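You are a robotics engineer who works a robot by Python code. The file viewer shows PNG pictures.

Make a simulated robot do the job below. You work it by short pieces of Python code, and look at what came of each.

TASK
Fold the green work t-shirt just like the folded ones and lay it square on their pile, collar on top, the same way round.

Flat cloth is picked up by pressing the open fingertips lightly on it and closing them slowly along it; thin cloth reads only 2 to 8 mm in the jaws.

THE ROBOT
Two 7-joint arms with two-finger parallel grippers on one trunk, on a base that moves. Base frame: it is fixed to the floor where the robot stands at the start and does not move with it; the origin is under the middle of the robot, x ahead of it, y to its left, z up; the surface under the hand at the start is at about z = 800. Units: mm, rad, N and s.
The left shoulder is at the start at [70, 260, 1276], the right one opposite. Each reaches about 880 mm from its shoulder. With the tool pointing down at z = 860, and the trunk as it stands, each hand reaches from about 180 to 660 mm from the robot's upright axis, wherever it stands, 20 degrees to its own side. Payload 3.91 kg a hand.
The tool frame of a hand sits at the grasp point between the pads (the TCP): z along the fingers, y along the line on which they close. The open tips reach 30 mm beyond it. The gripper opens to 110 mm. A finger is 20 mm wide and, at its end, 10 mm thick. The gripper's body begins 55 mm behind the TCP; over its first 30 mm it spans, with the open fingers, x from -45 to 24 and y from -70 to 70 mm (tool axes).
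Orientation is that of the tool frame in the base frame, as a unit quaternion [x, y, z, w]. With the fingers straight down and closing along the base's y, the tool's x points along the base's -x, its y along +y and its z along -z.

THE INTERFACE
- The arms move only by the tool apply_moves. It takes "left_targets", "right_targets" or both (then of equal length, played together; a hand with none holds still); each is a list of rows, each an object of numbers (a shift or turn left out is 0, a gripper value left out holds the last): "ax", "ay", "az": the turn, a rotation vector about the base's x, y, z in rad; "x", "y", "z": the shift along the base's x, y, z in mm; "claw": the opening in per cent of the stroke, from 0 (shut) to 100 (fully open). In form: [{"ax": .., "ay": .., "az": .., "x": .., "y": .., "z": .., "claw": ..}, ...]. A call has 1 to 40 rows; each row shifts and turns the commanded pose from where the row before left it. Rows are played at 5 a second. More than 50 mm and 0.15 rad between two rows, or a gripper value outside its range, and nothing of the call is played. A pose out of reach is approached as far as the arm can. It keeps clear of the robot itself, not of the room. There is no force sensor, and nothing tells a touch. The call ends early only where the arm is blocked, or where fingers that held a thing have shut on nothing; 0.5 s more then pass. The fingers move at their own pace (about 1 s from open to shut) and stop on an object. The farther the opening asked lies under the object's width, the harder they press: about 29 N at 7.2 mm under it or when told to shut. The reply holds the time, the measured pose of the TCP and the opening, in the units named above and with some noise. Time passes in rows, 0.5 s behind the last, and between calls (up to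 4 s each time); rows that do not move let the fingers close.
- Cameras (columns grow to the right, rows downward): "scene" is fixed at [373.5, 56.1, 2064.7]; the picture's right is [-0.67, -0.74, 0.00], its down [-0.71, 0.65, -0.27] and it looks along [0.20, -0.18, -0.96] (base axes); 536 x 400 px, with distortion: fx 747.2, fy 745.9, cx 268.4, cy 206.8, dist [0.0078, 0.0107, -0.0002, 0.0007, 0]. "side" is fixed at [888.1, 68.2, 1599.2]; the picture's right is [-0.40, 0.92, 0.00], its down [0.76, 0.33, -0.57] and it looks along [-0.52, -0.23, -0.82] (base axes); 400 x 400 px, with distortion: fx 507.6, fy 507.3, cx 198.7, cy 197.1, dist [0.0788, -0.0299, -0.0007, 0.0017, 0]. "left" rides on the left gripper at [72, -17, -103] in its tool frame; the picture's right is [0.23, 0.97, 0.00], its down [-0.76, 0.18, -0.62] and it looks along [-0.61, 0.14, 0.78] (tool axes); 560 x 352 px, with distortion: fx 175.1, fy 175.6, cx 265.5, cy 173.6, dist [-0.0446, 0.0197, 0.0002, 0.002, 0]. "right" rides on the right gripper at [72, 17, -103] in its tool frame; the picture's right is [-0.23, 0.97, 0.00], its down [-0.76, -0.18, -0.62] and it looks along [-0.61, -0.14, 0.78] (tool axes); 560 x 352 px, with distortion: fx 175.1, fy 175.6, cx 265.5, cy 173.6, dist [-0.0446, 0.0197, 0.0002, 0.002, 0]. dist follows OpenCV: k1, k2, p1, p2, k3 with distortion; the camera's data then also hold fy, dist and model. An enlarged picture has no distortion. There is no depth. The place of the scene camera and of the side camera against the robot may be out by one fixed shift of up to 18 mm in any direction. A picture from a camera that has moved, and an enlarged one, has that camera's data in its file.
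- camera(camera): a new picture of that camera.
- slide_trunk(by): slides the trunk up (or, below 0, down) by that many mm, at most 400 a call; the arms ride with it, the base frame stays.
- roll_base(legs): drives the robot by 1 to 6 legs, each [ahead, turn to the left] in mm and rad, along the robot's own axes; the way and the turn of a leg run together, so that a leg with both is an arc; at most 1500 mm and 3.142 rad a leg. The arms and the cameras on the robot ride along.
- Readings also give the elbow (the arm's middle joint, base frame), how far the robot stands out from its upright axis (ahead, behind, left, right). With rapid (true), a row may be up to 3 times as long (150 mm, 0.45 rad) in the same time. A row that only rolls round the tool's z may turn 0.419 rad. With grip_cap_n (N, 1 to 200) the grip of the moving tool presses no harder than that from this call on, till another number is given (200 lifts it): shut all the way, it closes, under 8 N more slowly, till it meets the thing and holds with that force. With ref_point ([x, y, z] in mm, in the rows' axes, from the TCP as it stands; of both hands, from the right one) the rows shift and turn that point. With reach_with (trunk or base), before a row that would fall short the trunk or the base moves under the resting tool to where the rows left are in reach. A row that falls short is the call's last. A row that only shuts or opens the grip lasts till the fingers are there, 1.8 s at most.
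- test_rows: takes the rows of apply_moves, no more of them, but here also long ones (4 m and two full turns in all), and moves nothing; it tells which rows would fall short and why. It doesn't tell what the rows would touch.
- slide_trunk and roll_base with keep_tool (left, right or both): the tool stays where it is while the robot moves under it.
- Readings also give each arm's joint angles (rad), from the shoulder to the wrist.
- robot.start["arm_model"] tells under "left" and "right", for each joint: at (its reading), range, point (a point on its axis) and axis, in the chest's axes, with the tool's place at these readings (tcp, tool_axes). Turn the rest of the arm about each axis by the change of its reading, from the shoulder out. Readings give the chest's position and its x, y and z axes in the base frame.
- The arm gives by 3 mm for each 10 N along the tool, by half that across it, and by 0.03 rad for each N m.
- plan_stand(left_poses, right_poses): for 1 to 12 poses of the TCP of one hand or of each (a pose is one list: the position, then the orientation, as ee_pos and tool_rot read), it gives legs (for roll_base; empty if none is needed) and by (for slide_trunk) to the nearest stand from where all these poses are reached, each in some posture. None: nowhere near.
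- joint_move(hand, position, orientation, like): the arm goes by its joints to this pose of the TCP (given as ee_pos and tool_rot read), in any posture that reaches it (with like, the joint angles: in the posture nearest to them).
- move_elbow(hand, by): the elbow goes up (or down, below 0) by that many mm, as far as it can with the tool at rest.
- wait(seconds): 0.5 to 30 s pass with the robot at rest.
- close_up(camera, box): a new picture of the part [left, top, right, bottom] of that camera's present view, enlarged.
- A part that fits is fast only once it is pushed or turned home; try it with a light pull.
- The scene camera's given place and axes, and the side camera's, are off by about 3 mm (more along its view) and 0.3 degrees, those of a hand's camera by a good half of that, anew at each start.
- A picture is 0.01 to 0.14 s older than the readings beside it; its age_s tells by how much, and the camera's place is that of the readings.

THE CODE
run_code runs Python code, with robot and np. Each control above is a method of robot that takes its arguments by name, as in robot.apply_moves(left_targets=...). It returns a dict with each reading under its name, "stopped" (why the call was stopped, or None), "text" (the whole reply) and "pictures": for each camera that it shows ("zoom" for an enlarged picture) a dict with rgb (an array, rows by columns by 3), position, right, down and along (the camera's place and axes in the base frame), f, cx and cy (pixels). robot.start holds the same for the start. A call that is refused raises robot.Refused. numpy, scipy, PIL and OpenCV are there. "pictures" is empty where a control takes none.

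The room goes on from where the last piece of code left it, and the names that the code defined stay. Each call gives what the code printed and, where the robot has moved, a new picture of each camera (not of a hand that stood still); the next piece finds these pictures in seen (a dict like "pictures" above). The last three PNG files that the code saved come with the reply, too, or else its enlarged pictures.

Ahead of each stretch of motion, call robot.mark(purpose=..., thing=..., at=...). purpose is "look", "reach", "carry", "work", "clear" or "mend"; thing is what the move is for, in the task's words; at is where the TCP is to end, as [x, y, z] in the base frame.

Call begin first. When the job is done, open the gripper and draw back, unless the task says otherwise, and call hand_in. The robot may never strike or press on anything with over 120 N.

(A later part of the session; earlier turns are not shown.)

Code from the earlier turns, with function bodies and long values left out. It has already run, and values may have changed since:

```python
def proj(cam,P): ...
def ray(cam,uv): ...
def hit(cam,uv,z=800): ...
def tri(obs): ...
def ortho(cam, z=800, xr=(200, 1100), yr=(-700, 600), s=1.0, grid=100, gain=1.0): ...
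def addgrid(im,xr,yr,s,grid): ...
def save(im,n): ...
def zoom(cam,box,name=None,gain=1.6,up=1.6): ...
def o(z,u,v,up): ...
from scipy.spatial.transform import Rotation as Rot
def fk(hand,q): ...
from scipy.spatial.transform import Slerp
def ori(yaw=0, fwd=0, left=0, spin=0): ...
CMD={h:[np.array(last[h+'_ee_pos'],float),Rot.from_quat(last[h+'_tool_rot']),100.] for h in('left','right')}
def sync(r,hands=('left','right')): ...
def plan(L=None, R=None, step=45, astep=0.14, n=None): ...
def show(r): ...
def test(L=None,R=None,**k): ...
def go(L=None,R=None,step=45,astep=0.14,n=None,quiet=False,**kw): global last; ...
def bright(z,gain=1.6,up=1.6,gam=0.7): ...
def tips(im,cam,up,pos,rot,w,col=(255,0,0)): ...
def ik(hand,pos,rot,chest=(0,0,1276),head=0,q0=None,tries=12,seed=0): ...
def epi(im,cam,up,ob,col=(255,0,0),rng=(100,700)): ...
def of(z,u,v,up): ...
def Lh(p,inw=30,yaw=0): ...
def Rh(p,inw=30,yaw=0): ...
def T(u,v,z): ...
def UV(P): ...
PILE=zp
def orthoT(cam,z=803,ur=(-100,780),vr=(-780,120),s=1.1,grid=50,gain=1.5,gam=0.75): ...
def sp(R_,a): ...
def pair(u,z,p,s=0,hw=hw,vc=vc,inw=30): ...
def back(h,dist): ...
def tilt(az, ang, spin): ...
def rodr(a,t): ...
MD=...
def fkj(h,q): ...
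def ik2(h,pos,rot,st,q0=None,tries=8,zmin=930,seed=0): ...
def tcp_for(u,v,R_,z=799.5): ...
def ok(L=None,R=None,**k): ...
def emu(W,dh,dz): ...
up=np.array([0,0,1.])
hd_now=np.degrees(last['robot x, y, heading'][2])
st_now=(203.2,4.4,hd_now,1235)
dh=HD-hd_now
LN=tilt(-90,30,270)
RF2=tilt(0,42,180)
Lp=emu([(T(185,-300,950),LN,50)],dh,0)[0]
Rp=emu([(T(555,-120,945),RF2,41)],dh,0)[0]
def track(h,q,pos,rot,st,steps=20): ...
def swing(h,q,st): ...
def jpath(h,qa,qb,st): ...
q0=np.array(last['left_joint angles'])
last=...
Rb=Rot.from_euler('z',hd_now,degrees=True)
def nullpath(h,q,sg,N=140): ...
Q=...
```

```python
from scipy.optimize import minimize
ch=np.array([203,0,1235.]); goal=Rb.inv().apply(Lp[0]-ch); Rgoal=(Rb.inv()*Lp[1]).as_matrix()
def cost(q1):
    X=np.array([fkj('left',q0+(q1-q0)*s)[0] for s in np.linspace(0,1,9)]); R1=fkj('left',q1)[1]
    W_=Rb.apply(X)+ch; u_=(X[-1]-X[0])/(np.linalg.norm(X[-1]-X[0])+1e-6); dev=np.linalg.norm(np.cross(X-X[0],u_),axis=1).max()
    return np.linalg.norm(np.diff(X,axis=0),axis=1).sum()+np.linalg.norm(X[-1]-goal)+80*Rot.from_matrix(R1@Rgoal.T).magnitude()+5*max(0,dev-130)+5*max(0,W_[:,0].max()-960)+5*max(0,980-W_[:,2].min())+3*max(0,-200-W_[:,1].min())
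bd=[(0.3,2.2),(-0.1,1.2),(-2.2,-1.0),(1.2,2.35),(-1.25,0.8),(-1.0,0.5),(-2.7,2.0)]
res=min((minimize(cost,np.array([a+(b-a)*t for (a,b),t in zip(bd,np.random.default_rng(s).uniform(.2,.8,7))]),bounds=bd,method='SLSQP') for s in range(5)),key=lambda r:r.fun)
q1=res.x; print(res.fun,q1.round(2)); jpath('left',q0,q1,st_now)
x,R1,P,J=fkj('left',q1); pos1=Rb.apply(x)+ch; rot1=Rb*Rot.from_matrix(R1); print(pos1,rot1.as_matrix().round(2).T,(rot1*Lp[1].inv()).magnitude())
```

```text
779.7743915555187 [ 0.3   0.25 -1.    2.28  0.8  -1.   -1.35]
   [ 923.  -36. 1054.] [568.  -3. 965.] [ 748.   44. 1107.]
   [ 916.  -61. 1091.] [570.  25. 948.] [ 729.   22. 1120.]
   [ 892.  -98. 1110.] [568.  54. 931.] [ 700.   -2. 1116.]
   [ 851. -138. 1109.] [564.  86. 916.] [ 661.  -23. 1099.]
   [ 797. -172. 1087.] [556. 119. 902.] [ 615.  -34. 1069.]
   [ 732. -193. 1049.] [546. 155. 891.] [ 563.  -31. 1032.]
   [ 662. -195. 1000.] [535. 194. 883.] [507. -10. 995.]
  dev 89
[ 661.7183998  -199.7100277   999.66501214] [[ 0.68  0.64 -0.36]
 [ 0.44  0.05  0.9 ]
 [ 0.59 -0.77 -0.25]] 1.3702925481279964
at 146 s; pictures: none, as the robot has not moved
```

```python
def cost2(q1):
    E=np.array([fkj('left',q0+(q1-q0)*s)[2][3][2] for s in np.linspace(0,1,9)])+1235
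    return cost(q1)+10*max(0,950-E.min())+3*max(0,1040-E[-1])
res=min((minimize(cost2,np.array([a+(b-a)*t for (a,b),t in zip(bd,np.random.default_rng(s).uniform(.2,.8,7))]),bounds=bd,method='SLSQP') for s in range(6)),key=lambda r:r.fun)
q1=res.x; print(res.fun,q1.round(2)); jpath('left',q0,q1,st_now)
x,R1,P,J=fkj('left',q1); pos1=Rb.apply(x)+ch; rot1=Rb*Rot.from_matrix(R1); print(pos1,rot1.as_matrix().round(2).T,(rot1*Lp[1].inv()).magnitude())
q=q1.copy(); sl=Slerp([0,1],Rot.concatenate([rot1,Lp[1]]))
for s in np.linspace(0,1,7)[1:]:
    q,e=track('left',q,pos1+(Lp[0]-pos1)*s,sl(s),st_now); print(q.round(2),round(e,3),(Rb.apply(fkj('left',q)[2][3])+ch).round())
```

```text
945.2073895332217 [ 0.52  0.97 -1.    2.35  0.15 -1.   -0.37]
   [ 923.  -36. 1054.] [568.  -3. 965.] [ 748.   44. 1107.]
   [ 939.  -21. 1123.] [604.  58. 953.] [ 747.   56. 1138.]
   [ 929.  -32. 1167.] [631. 124. 950.] [ 735.   59. 1149.]
   [ 902.  -57. 1172.] [649. 193. 956.] [ 718.   63. 1138.]
   [ 865.  -77. 1137.] [659. 262. 973.] [ 698.   77. 1112.]
   [ 821.  -75. 1071.] [ 660.  330. 1001.] [ 676.  109. 1077.]
   [772. -41. 992.] [ 652.  393. 1040.] [ 650.  159. 1046.]
  dev 119
[772.2543707  -45.13905872 992.16204223] [[ 0.64  0.75 -0.18]
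 [ 0.4  -0.12  0.91]
 [ 0.66 -0.66 -0.37]] 1.322328034641652
[ 1.18  0.87 -1.53  2.43 -0.61 -1.15  0.66] 0.0 [ 739.  307. 1134.]
[ 1.66  0.48 -1.99  2.47 -0.96 -1.03  1.52] 0.0 [ 769.  153. 1253.]
[ 1.72  0.28 -1.98  2.42 -0.96 -0.8   1.69] 0.0 [ 751.   78. 1279.]
[ 1.71  0.14 -1.91  2.31 -0.91 -0.56  1.69] 0.0 [ 731.   28. 1276.]
[ 1.66  0.01 -1.84  2.15 -0.86 -0.32  1.65] 0.0 [ 708.  -15. 1260.]
[ 1.59 -0.13 -1.8   1.94 -0.82 -0.08  1.59] 0.0 [ 676.  -58. 1236.]
at 146 s; pictures: none, as the robot has not moved
```

```python
robot.mark(purpose='mend',thing='left arm posture, on the way to the sleeve',at=list(pos1.round()))
try:
    r=robot.joint_move(hand='left',position=[float(v) for v in pos1],orientation=[float(v) for v in rot1.as_quat()],like=[float(v) for v in q1]); last=r; sync(r); show(r)
    print(ok(L=[((620,-120,985),tilt(-90,40,200)),Lp],R=[Rp,None]))
except robot.Refused as e: print('refused',e)
```

```text
left [771.5 -45.2 991.8] err [0. 0. 0.] aerr 0.000 w 44.3 q [0.503, 0.97, -0.991, 2.353, 0.164, -1.002, -0.393] elb [649.0, 388.0, 1038.0]
right [ 593.9 -328.7  976.6] err [0. 0. 0.] aerr 0.000 w 43.7 q [1.703, 0.353, -1.806, 2.105, -1.239, -0.422, 0.904] elb [403.0, -528.0, 1277.0]
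t 148.8 stopped None base [203.2, 4.4, -0.512] chest z 1235.7
True
at 149 s; pictures: scene, left, side
```

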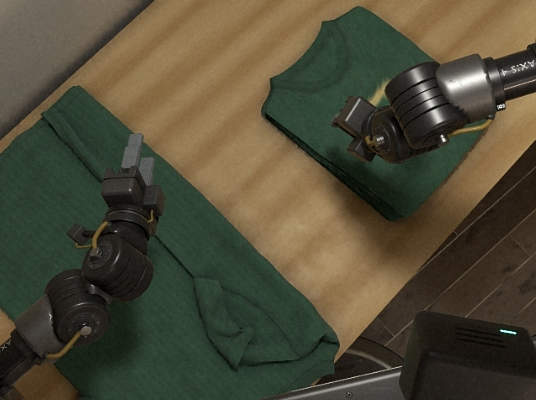

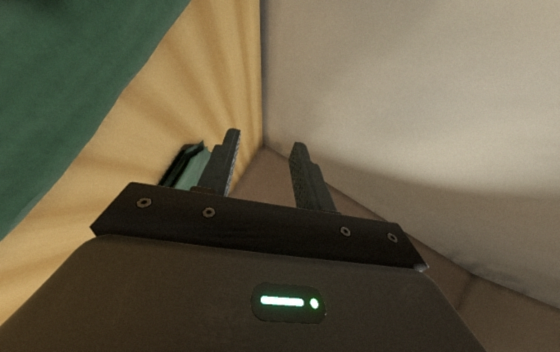

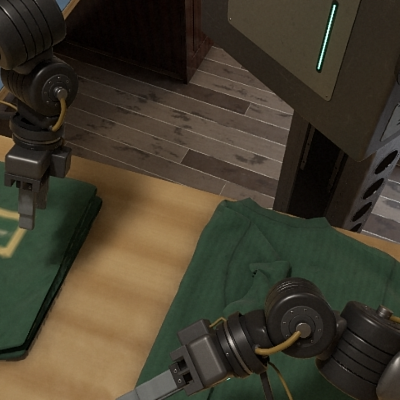

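```python
zs=zoom('scene',[180,260,350,400]); save(orthoT(zs,z=812,ur=(-20,320),vr=(-470,-200),s=3,grid=20,gain=1.8),'a.png')
zd=zoom('side',[200,190,330,320]); save(bright(zd,2.2,2.2),'b.png')
zl=zoom('left',[150,135,220,195]); save(bright(zl,1.8,2.0),'c.png')
```

```text
at 149 s; pictures: a.png, b.png, c.png
```

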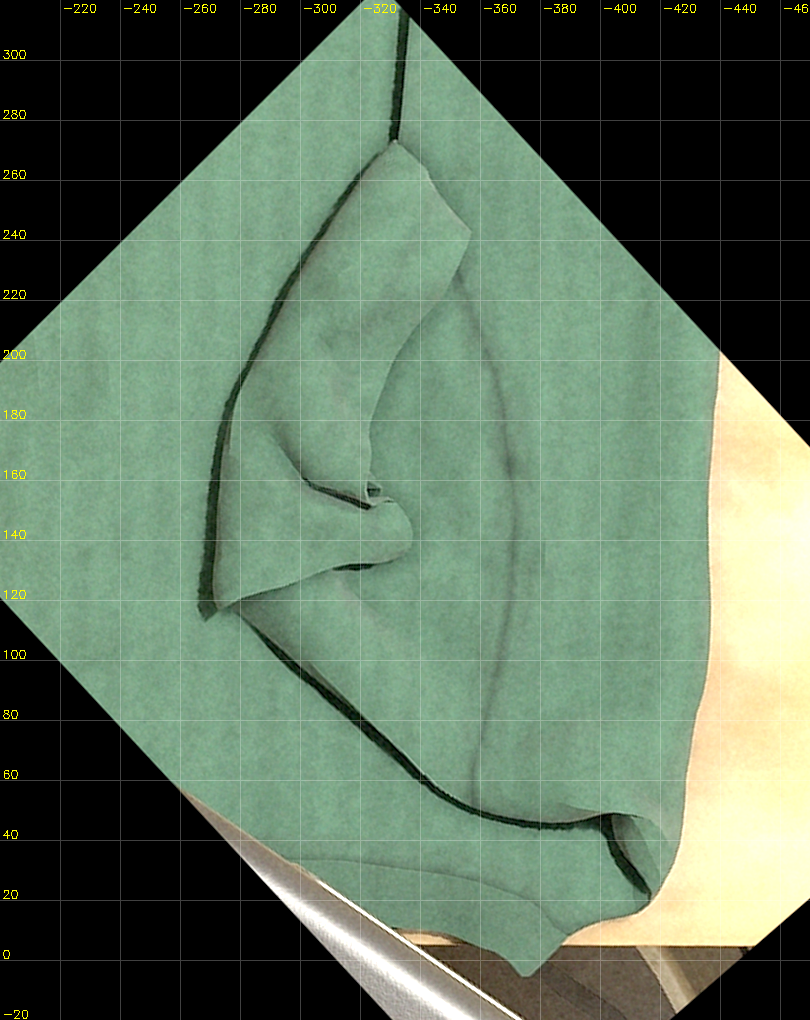

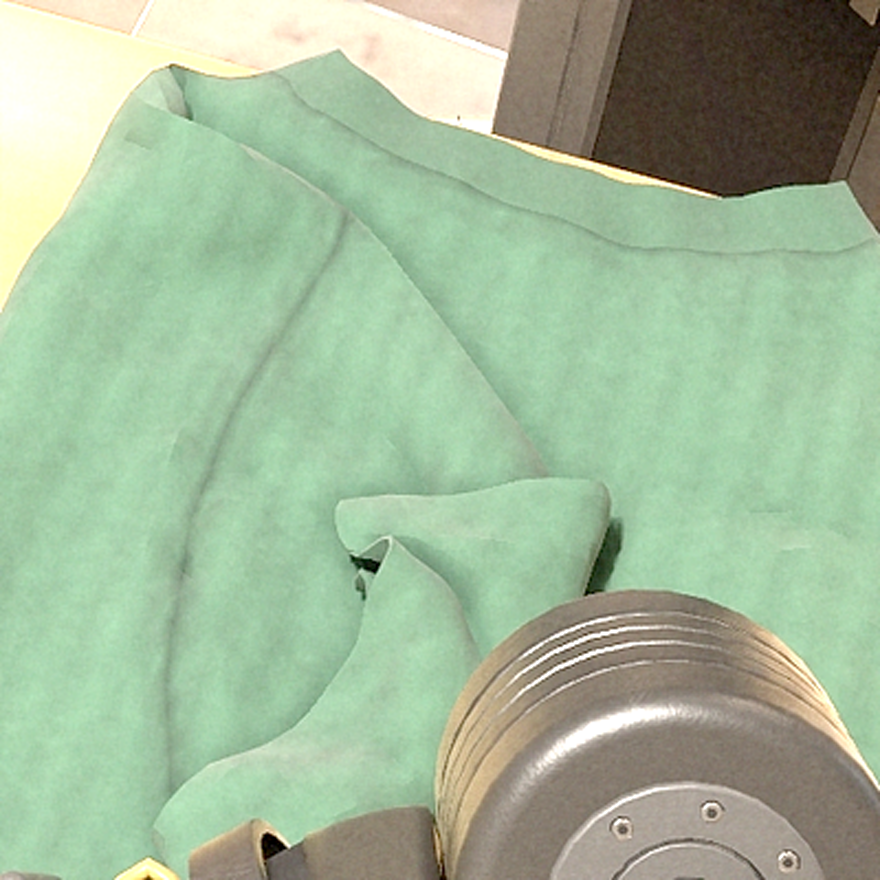

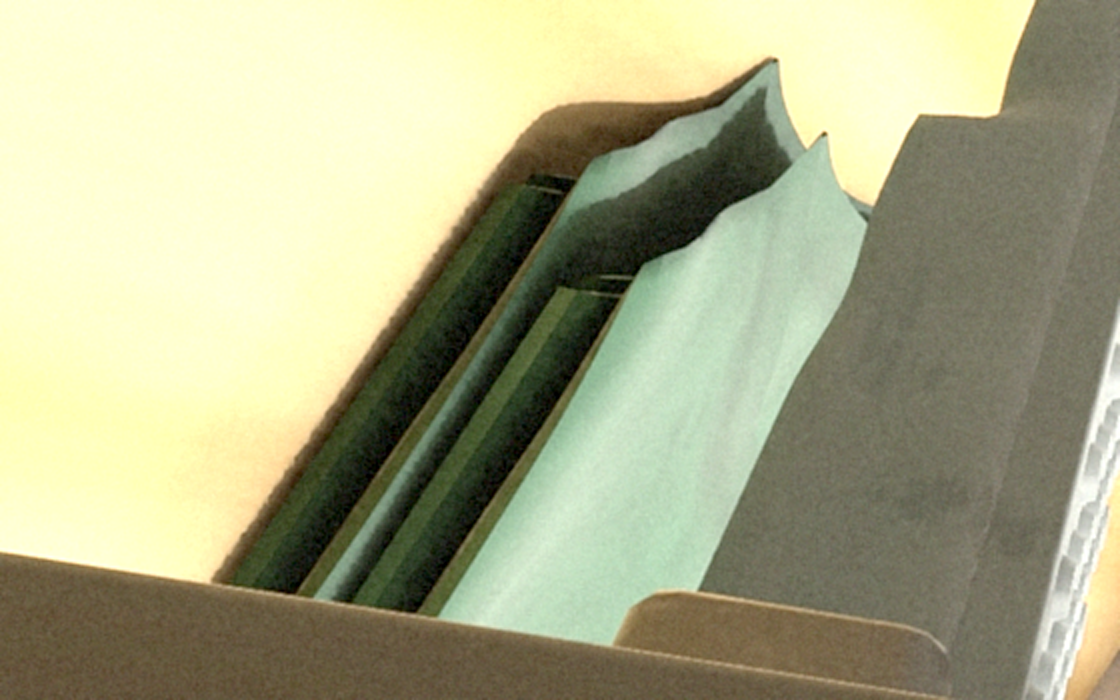

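```python
print('pile collar pts',tri([o(zl,825,133,2.0),(PILE,tuple(proj(PILE,np.array([804,-338,835.]))))]),tri([o(zl,775,60,2.0),(PILE,tuple(proj(PILE,np.array([804,-338,835.]))))]))
robot.mark(purpose='reach',thing='turned-back end of the right sleeve',at=list(T(173,-350,840).round()))
Lp=emu([(T(175,-320,930),LN,50)],dh,0)[0]
Lw=[((620,-120,985),tilt(-90,40,200),50),Lp]; Rw=[Rp,None]
if ok(L=Lw,R=Rw):
    r=go(L=Lw,R=Rw)
    r=robot.roll_base(legs=[[0,float(np.radians(dh))]]); last=r; sync(r); show(r)
    print(UV(r['left_ee_pos']),UV(r['right_ee_pos']))
```

```text
pile collar pts (array([ 804.35702714, -341.42397732,  822.65155212]), [3.8, 3.8]) (array([ 812.62354216, -348.58199247,  800.52589851]), [3.3, 3.3])
left [ 367.5 -274.3  930.4] err [ 1.8 -0.1  0.4] aerr 0.004 w 55.3 q [1.337, -0.143, -1.606, 1.909, -1.112, -0.213, 1.508] elb [664.0, -58.0, 1149.0]
right [ 748.8 -467.4  944.5] err [-0.6 -0.4 -0.5] aerr 0.008 w 43.7 q [1.681, 0.035, -2.142, 1.241, -1.138, -0.443, 0.115] elb [473.0, -435.0, 1261.0]
t 152.6 stopped None base [203.2, 4.4, -0.512] chest z 1235.8
left [523.4   0.  930.7] err [0. 0. 0.] aerr 0.000 w 55.3 q [1.339, -0.145, -1.604, 1.908, -1.112, -0.213, 1.51] elb [489.0, 366.0, 1149.0]
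right [884.2 229.8 944.2] err [0. 0. 0.] aerr 0.000 w 43.7 q [1.681, 0.035, -2.142, 1.239, -1.138, -0.445, 0.113] elb [715.0, 9.0, 1261.0]
t 155.8 stopped None base [202.7, -2.5, 0.52] chest z 1235.8
[ 172.5 -321.9] [ 551.6 -123.8]
at 156 s; pictures: scene, right, left, side
```

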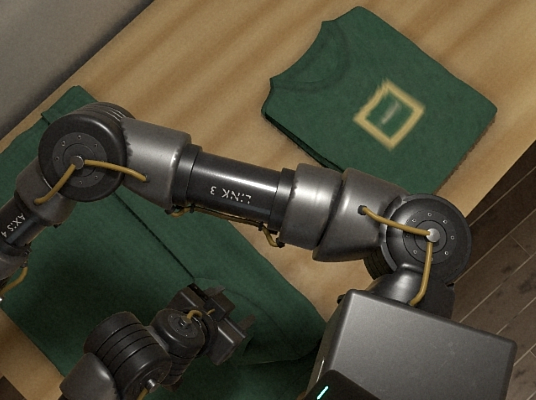

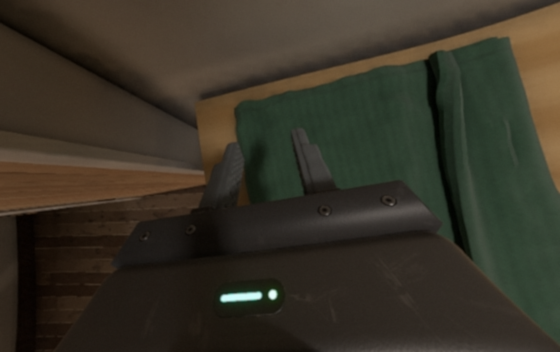

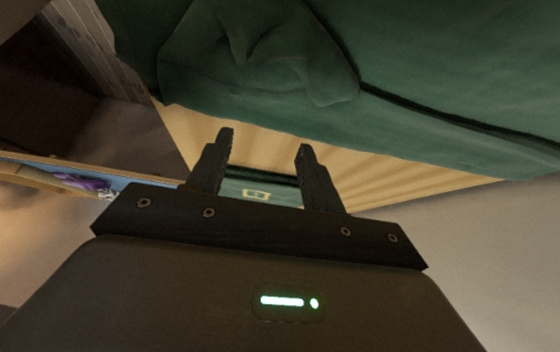

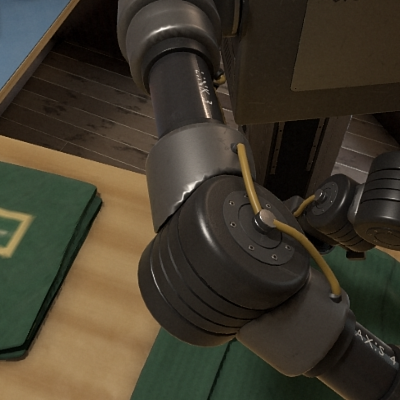

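```python
for h in CMD: CMD[h][2]=last[h+'_grip_width']/1.1
za=zoom('left',[140,0,380,150]); im=bright(za,2.0,2.4); tips(im,za,2.4,tcp_for(173,-358,LN,808.5),LN,55); save(im,'a.png')
save(orthoT(za,z=812,ur=(-20,320),vr=(-470,-200),s=3,grid=20,gain=1.9),'b.png')
save(orthoT(seen['right'],z=806,ur=(450,720),vr=(-480,20),s=2.2,grid=20),'c.png')
```

```text
at 156 s; pictures: a.png, b.png, c.png
```

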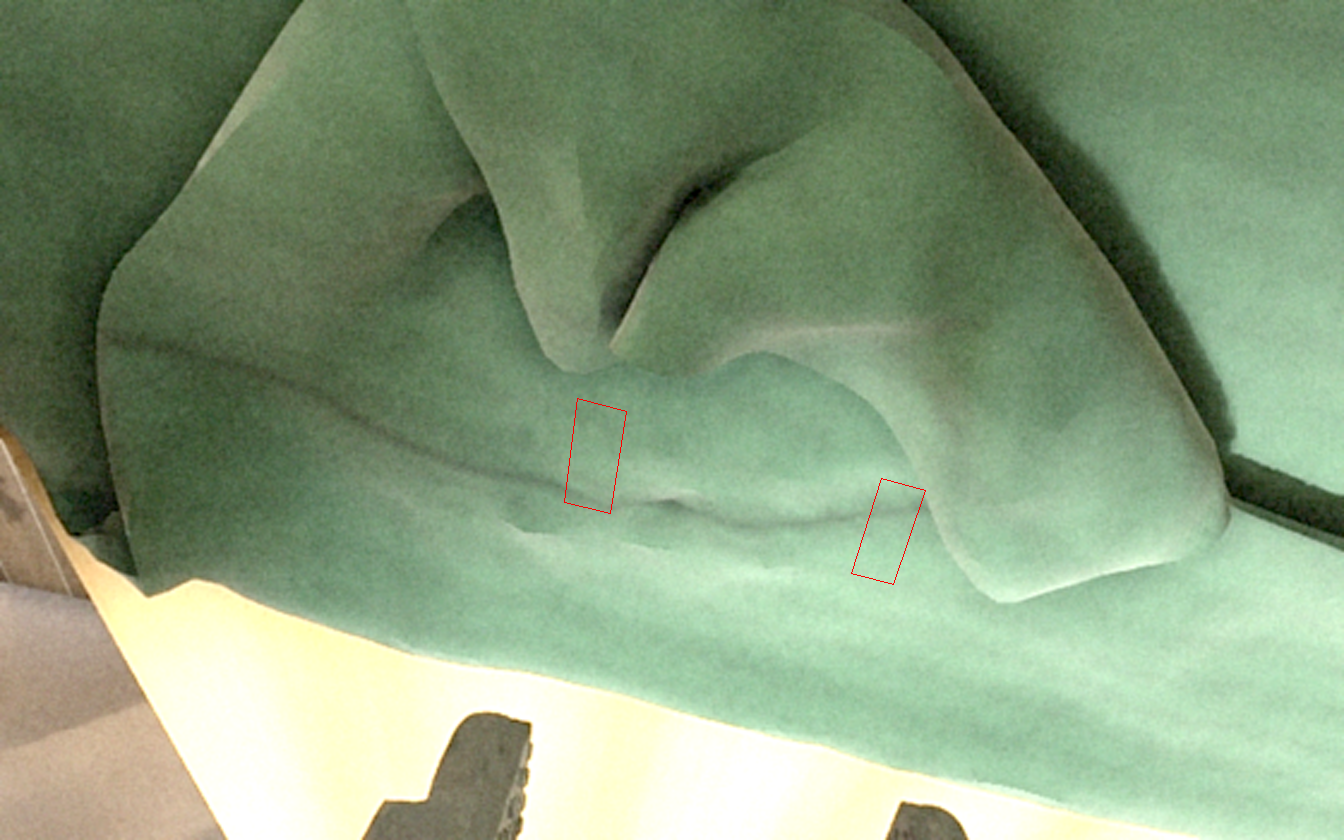

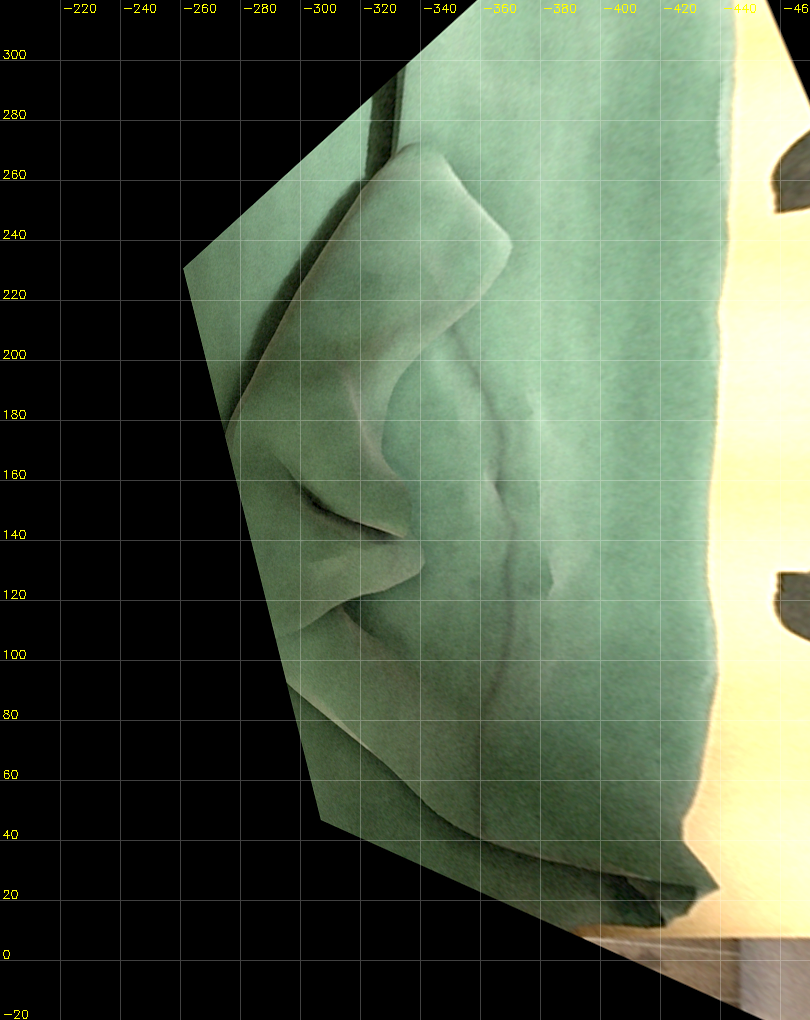

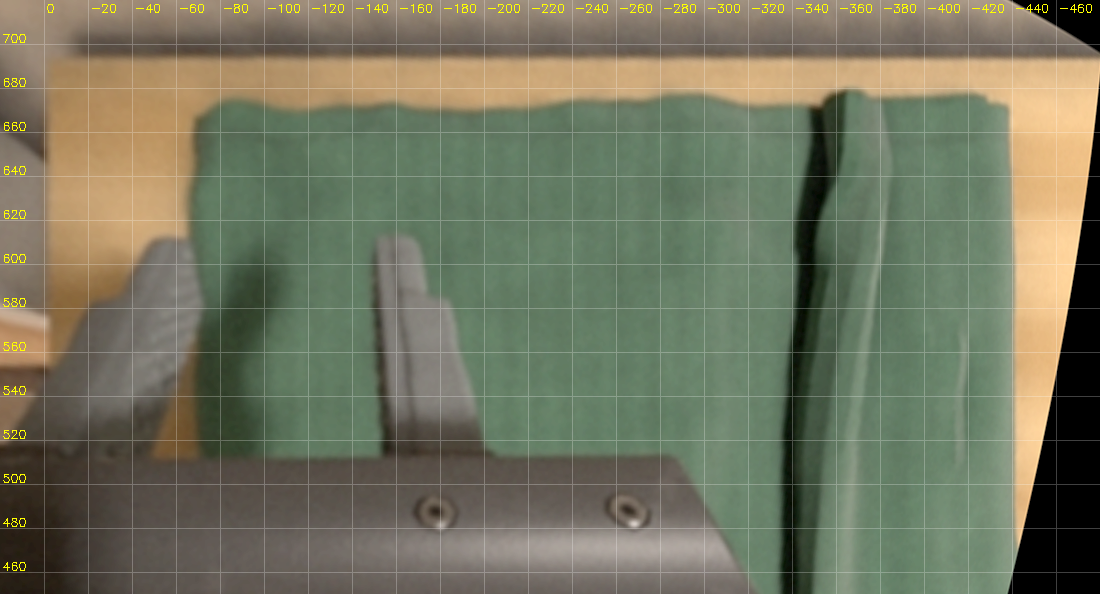

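```python
robot.mark(purpose='mend',thing='turned-back end of the right sleeve: smooth it flat',at=list(T(195,-180,850).round()))
LN2=tilt(-90,22,270)
Lw=[(tcp_for(172,-378,LN,840),LN,62),(tcp_for(172,-373,LN,811),),(tcp_for(180,-300,LN,811),),(tcp_for(196,-215,LN2,812),LN2),(tcp_for(198,-180,LN2,820),),(tcp_for(175,-130,LN2,880),)]
if ok(L=Lw,step=[35,14,16,16,18,35]):
    r=go(L=Lw,step=[35,14,16,16,18,35])
    lc=robot.camera(camera='left')['pictures']['left']; save(bright(lc,1.7,2.0),'a.png')
    zs=zoom('scene',[130,240,350,400]); save(orthoT(zs,z=812,ur=(-20,340),vr=(-470,-120),s=2.6,grid=20,gain=1.8),'b.png')
```

```text
left [507.8 203.5 912.1] err [-0.7  0.9  0.5] aerr 0.008 w 68.0 q [1.436, 0.312, -1.689, 2.093, -1.115, -0.096, 1.285] elb [408.0, 518.0, 1182.0]
right [884.  230.1 944.3] err [-0.2  0.3  0.1] aerr 0.000 w 43.7 q [1.682, 0.035, -2.14, 1.239, -1.138, -0.443, 0.113] elb [715.0, 9.0, 1260.0]
t 160.6 stopped None base [202.7, -2.5, 0.52] chest z 1234.9
at 161 s; pictures: scene, left, side, a.png, b.png
```

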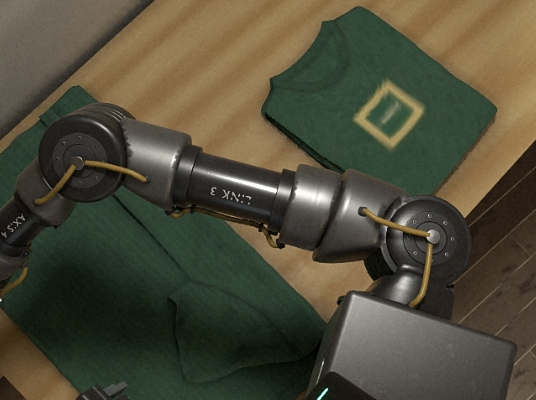

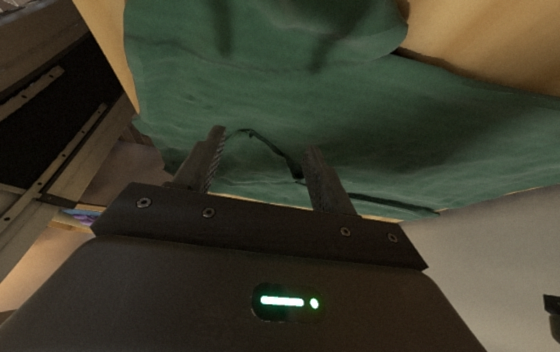

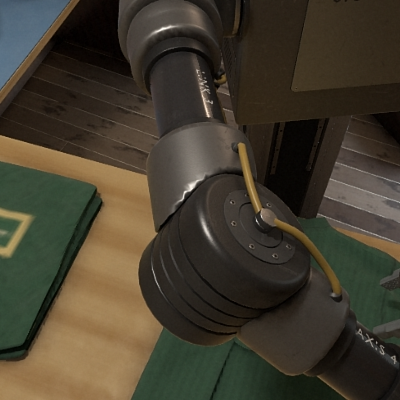

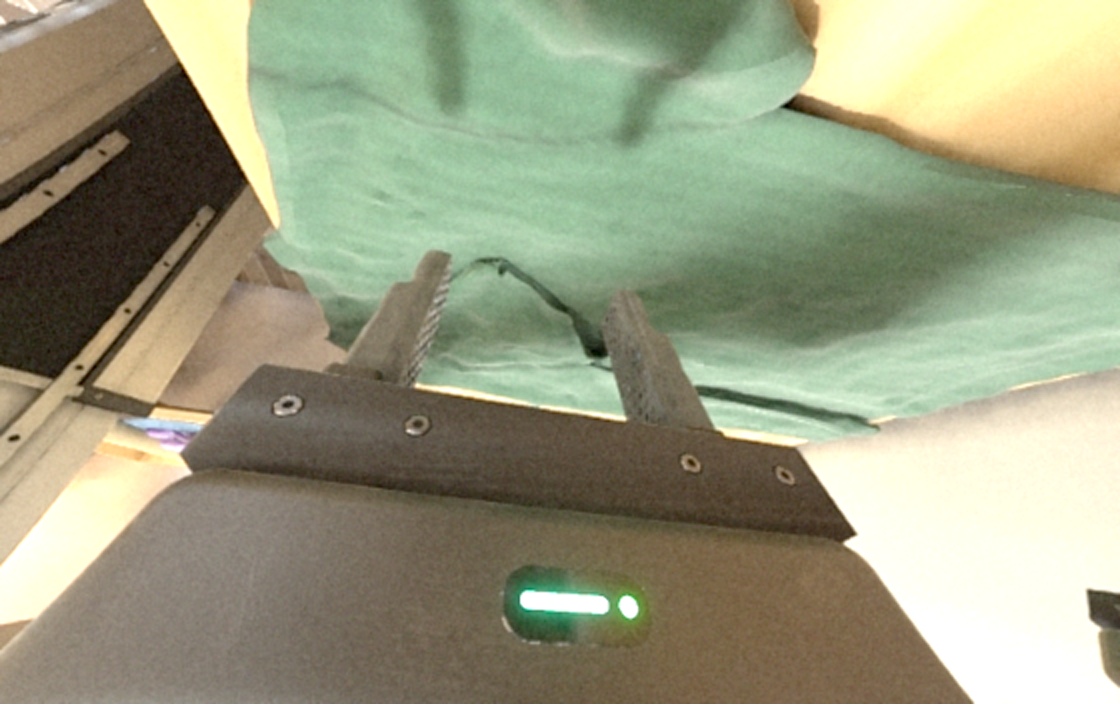

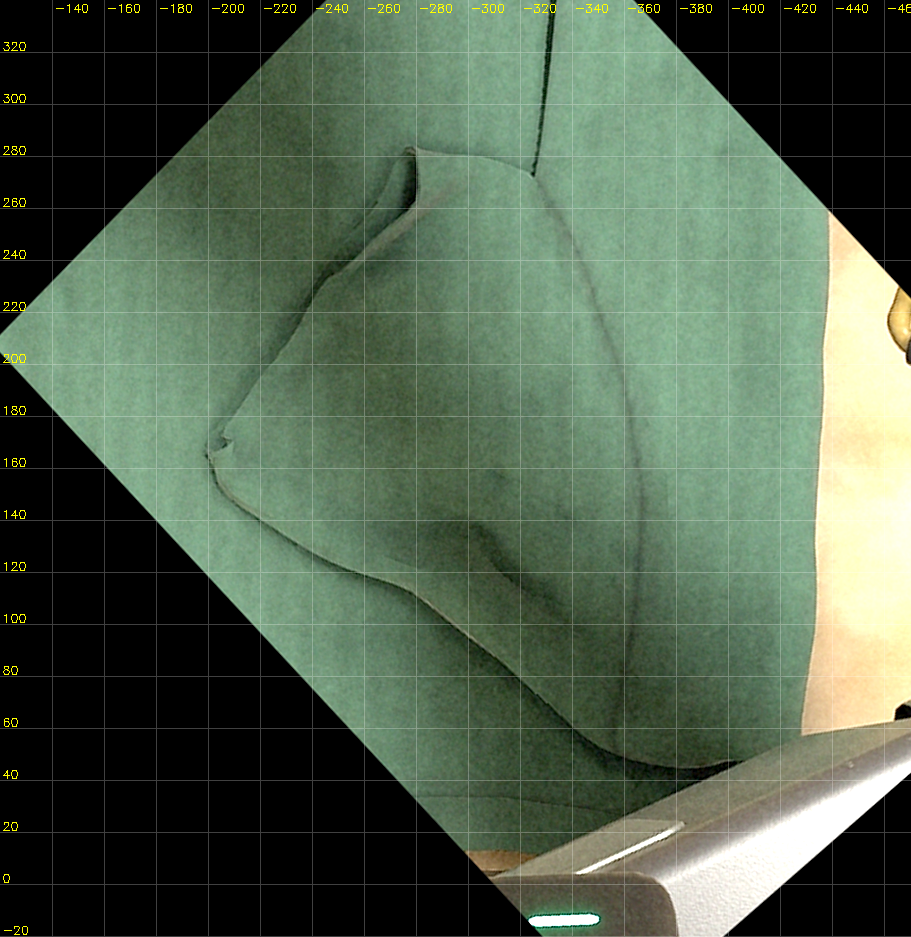

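```python
robot.mark(purpose='reach',thing='left sleeve tip and hem corner of the green t-shirt',at=list(T(140,-10,832).round()))
LN3=tilt(-90,12,270)
Lw=[(T(140,5,925),LN3,62)]; Rw=[(tcp_for(630,-88,RF2,860),RF2,41)]
if ok(L=Lw,R=Rw):
    r=go(L=Lw,R=Rw)
    za=zoom('left',[140,20,400,190]); save(bright(za,1.7,2.4),'a.png')
    save(orthoT(za,z=806,ur=(0,320),vr=(-160,80),s=3,grid=20,gain=1.7),'b.png')
    zb=zoom('right',[180,60,350,200]); im=bright(zb,1.7,2.0); tips(im,zb,2.0,tcp_for(650,-85,RF2,800.5),RF2,45); save(im,'c.png')
```

```text
left [462.  324.6 924.6] err [-1.1  1.7 -0.4] aerr 0.008 w 68.0 q [1.539, 0.559, -1.744, 2.218, -1.232, -0.058, 1.196] elb [339.0, 580.0, 1221.0]
right [938.6 272.4 889.5] err [-0.6  2.   0.5] aerr 0.004 w 43.7 q [1.463, -0.133, -2.152, 0.602, -0.937, -0.321, -0.276] elb [675.0, 58.0, 1180.0]
t 162.6 stopped None base [202.7, -2.5, 0.52] chest z 1236.5
at 163 s; pictures: scene, right, left, side, a.png, b.png, c.png
```

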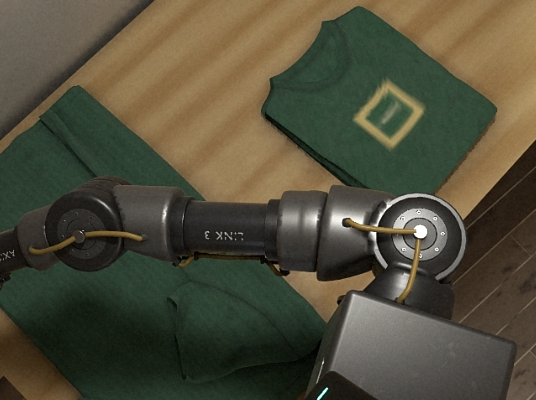

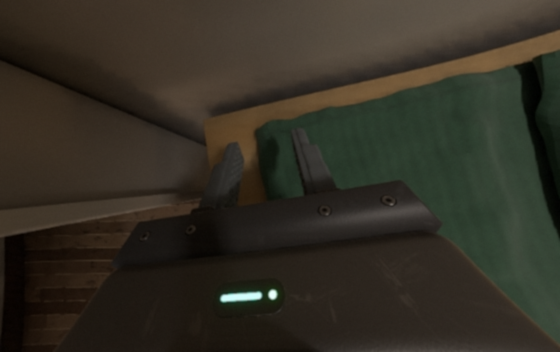

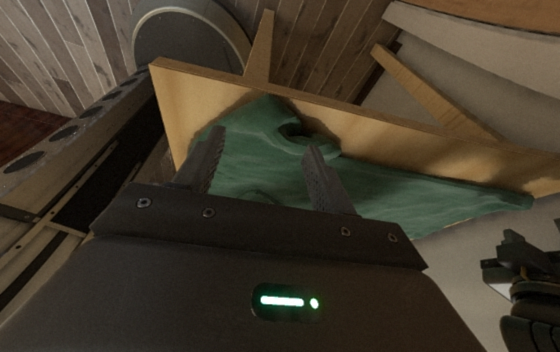

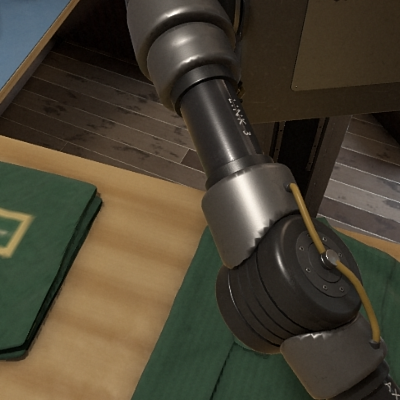

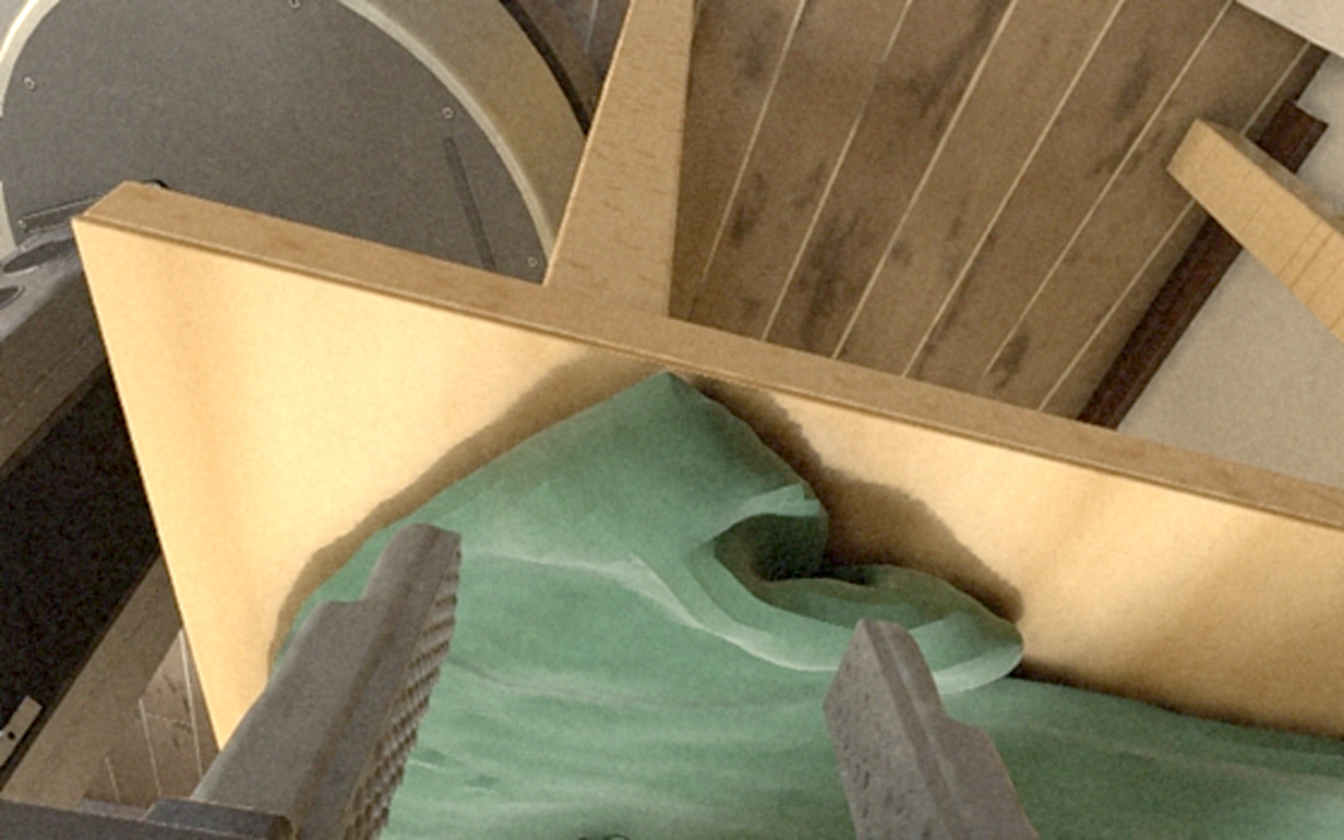

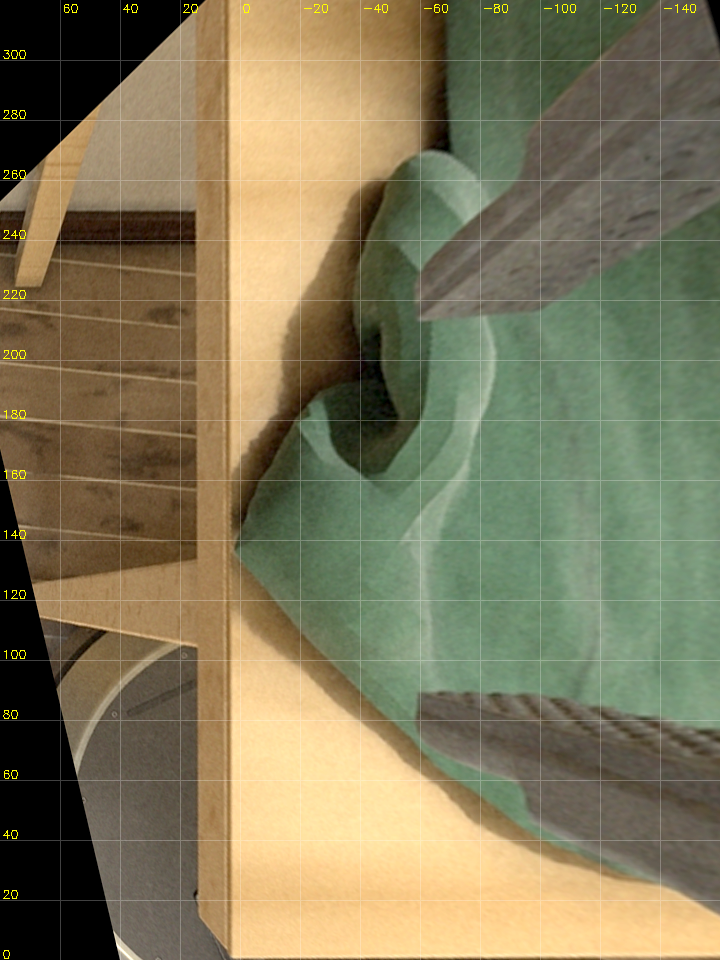

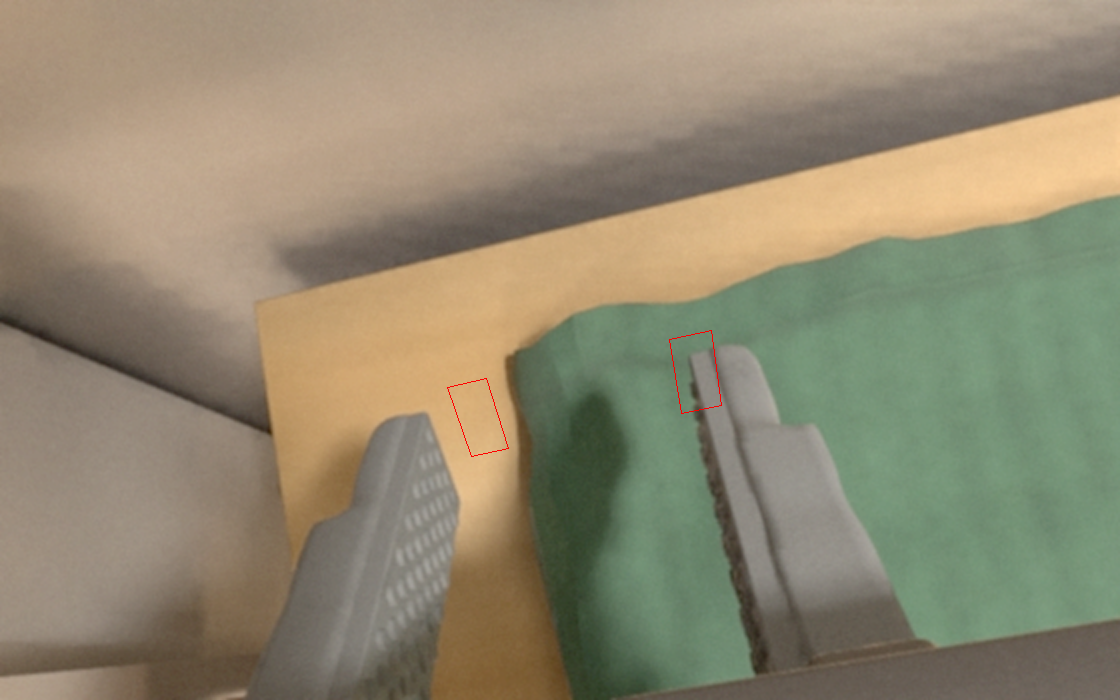

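```python
gF=tcp_for(648,-83,RF2,800.8); gN=tcp_for(146,-14,LN3,800)
Rw=[(gF+up*25,RF2,41),(gF+up*10,),(gF,)]
Lw=[(gN-40*LN3.apply([0,0,1]),LN3,72),(gN-12*LN3.apply([0,0,1]),),(gN,)]
if ok(L=Lw,R=Rw):
    r=go(L=Lw,R=Rw,step=[30,16,6])
    gF2=tcp_for(648,-83-19,RF2,800.8)
    r=go(R=[(gF2,None,0),(None,None,0)],L=[(None,None,0),(None,None,0)],n=[7,2])
    za=zoom('left',[170,70,370,200]); save(bright(za,1.7,1.6),'a.png')
    zb=zoom('right',[180,70,350,200]); save(bright(zb,2.0,1.6),'b.png')
```

```text
left [468.8 312.  831.7] err [-1.3  1.3  0.3] aerr 0.005 w 79.0 q [1.342, 0.503, -1.817, 2.04, -1.143, -0.236, 1.03] elb [347.0, 563.0, 1150.0]
right [956.1 278.6 831.2] err [-0.6  1.7  1.4] aerr 0.004 w 43.7 q [1.176, -0.183, -1.215, 0.161, -0.386, -0.75, -1.44] elb [642.0, 65.0, 1105.0]
t 164.6 stopped None base [202.7, -2.5, 0.52] chest z 1235.7
left [468.4 311.9 831.7] err [-1.7  1.2  0.3] aerr 0.005 w 4.9 q [1.342, 0.503, -1.817, 2.044, -1.145, -0.236, 1.033] elb [347.0, 563.0, 1149.0]
right [956.6 261.2 831.1] err [-1.7  3.2  1.3] aerr 0.005 w 2.7 q [1.152, -0.026, -1.292, 0.483, -0.529, -0.866, -1.237] elb [676.0, 17.0, 1090.0]
t 166.6 stopped None base [202.7, -2.5, 0.52] chest z 1235.1
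at 167 s; pictures: scene, right, left, side, a.png, b.png
```

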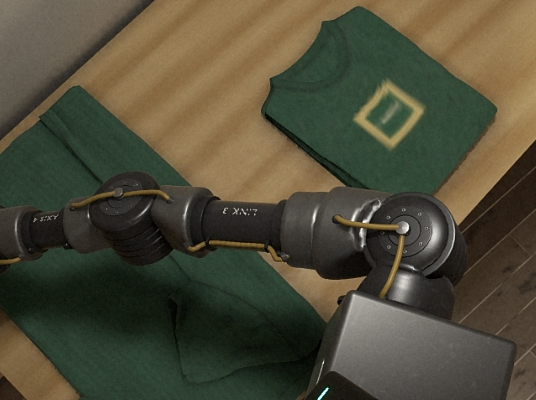

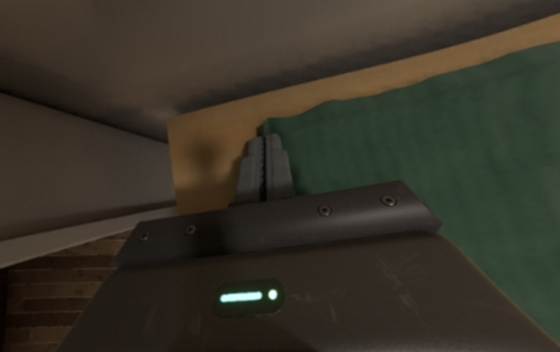

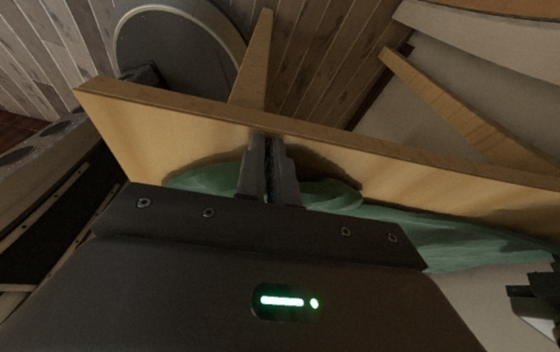

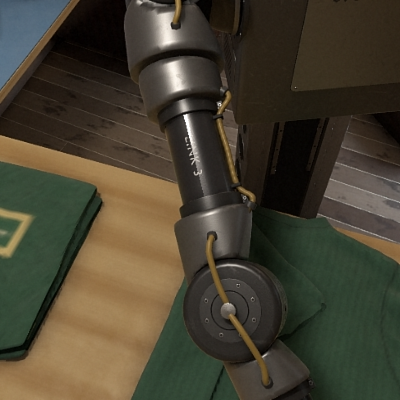

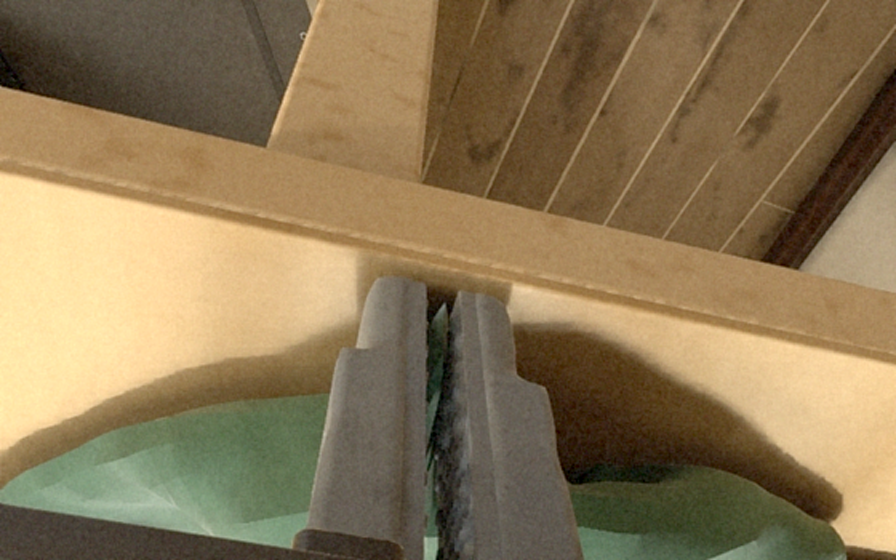

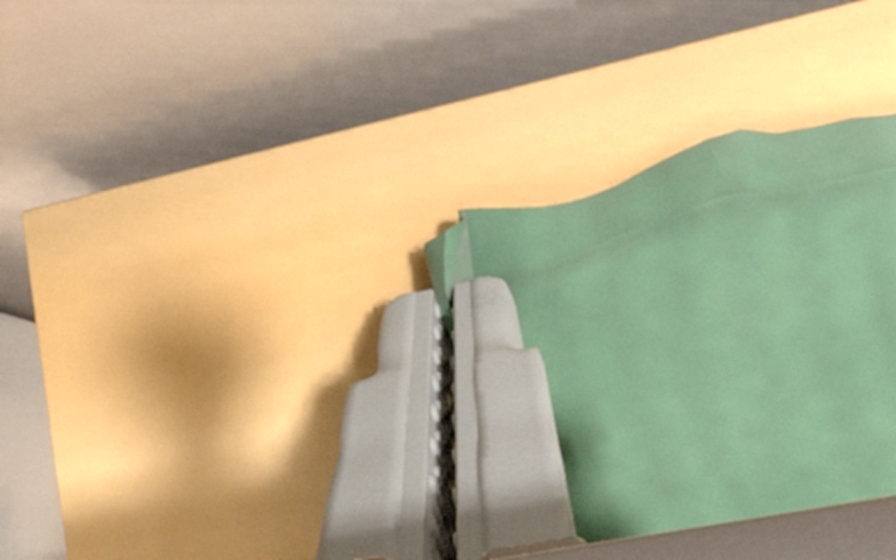

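```python
robot.mark(purpose='work',thing='green t-shirt: fold the left side in',at=list(T(135,-280,870).round()))
LN4=tilt(-90,14,270)
Rw=[(tcp_for(648,-103,RF2,810),),(tcp_for(649,-113,RF2,830),),(tcp_for(650,-140,RF2,852),),(tcp_for(650,-168,RF2,862),),(tcp_for(650,-198,RF2,851),)]
Lw=[(tcp_for(142,-12,LN3,830),),(tcp_for(138,-38,LN3,875),),(tcp_for(134,-90,LN3,912),),(tcp_for(132,-150,LN4,922),LN4),(tcp_for(132,-215,LN4,885),)]
if ok(L=Lw,R=Rw):
    r=go(L=Lw,R=Rw,step=[16,22,25,25,25])
    sc=robot.camera(camera='scene')['pictures']['scene']; save(orthoT(sc,z=810),'a.png')
    sd=robot.camera(camera='side')['pictures']['side']; save(orthoT(sd,z=810,ur=(-50,450),vr=(-650,-50),s=1.6),'b.png')
    lc=robot.camera(camera='left')['pictures']['left']; save(orthoT(lc,z=810,ur=(-50,450),vr=(-450,0),s=1.8,grid=20),'c.png')
```

```text
left [472.7 111.  916.5] err [-0.6  0.7 -0. ] aerr 0.008 w 4.9 q [1.525, -0.045, -1.778, 2.171, -1.176, -0.195, 1.723] elb [484.0, 407.0, 1213.0]
right [967.6 163.9 880.8] err [-0.9  1.4  0.8] aerr 0.005 w 2.7 q [1.115, 0.33, -1.147, 1.075, -0.883, -1.077, -1.004] elb [732.0, -107.0, 1086.0]
t 169.9 stopped None base [202.7, -2.5, 0.52] chest z 1236.1
at 171 s; pictures: scene, right, left, side, a.png, b.png, c.png
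```

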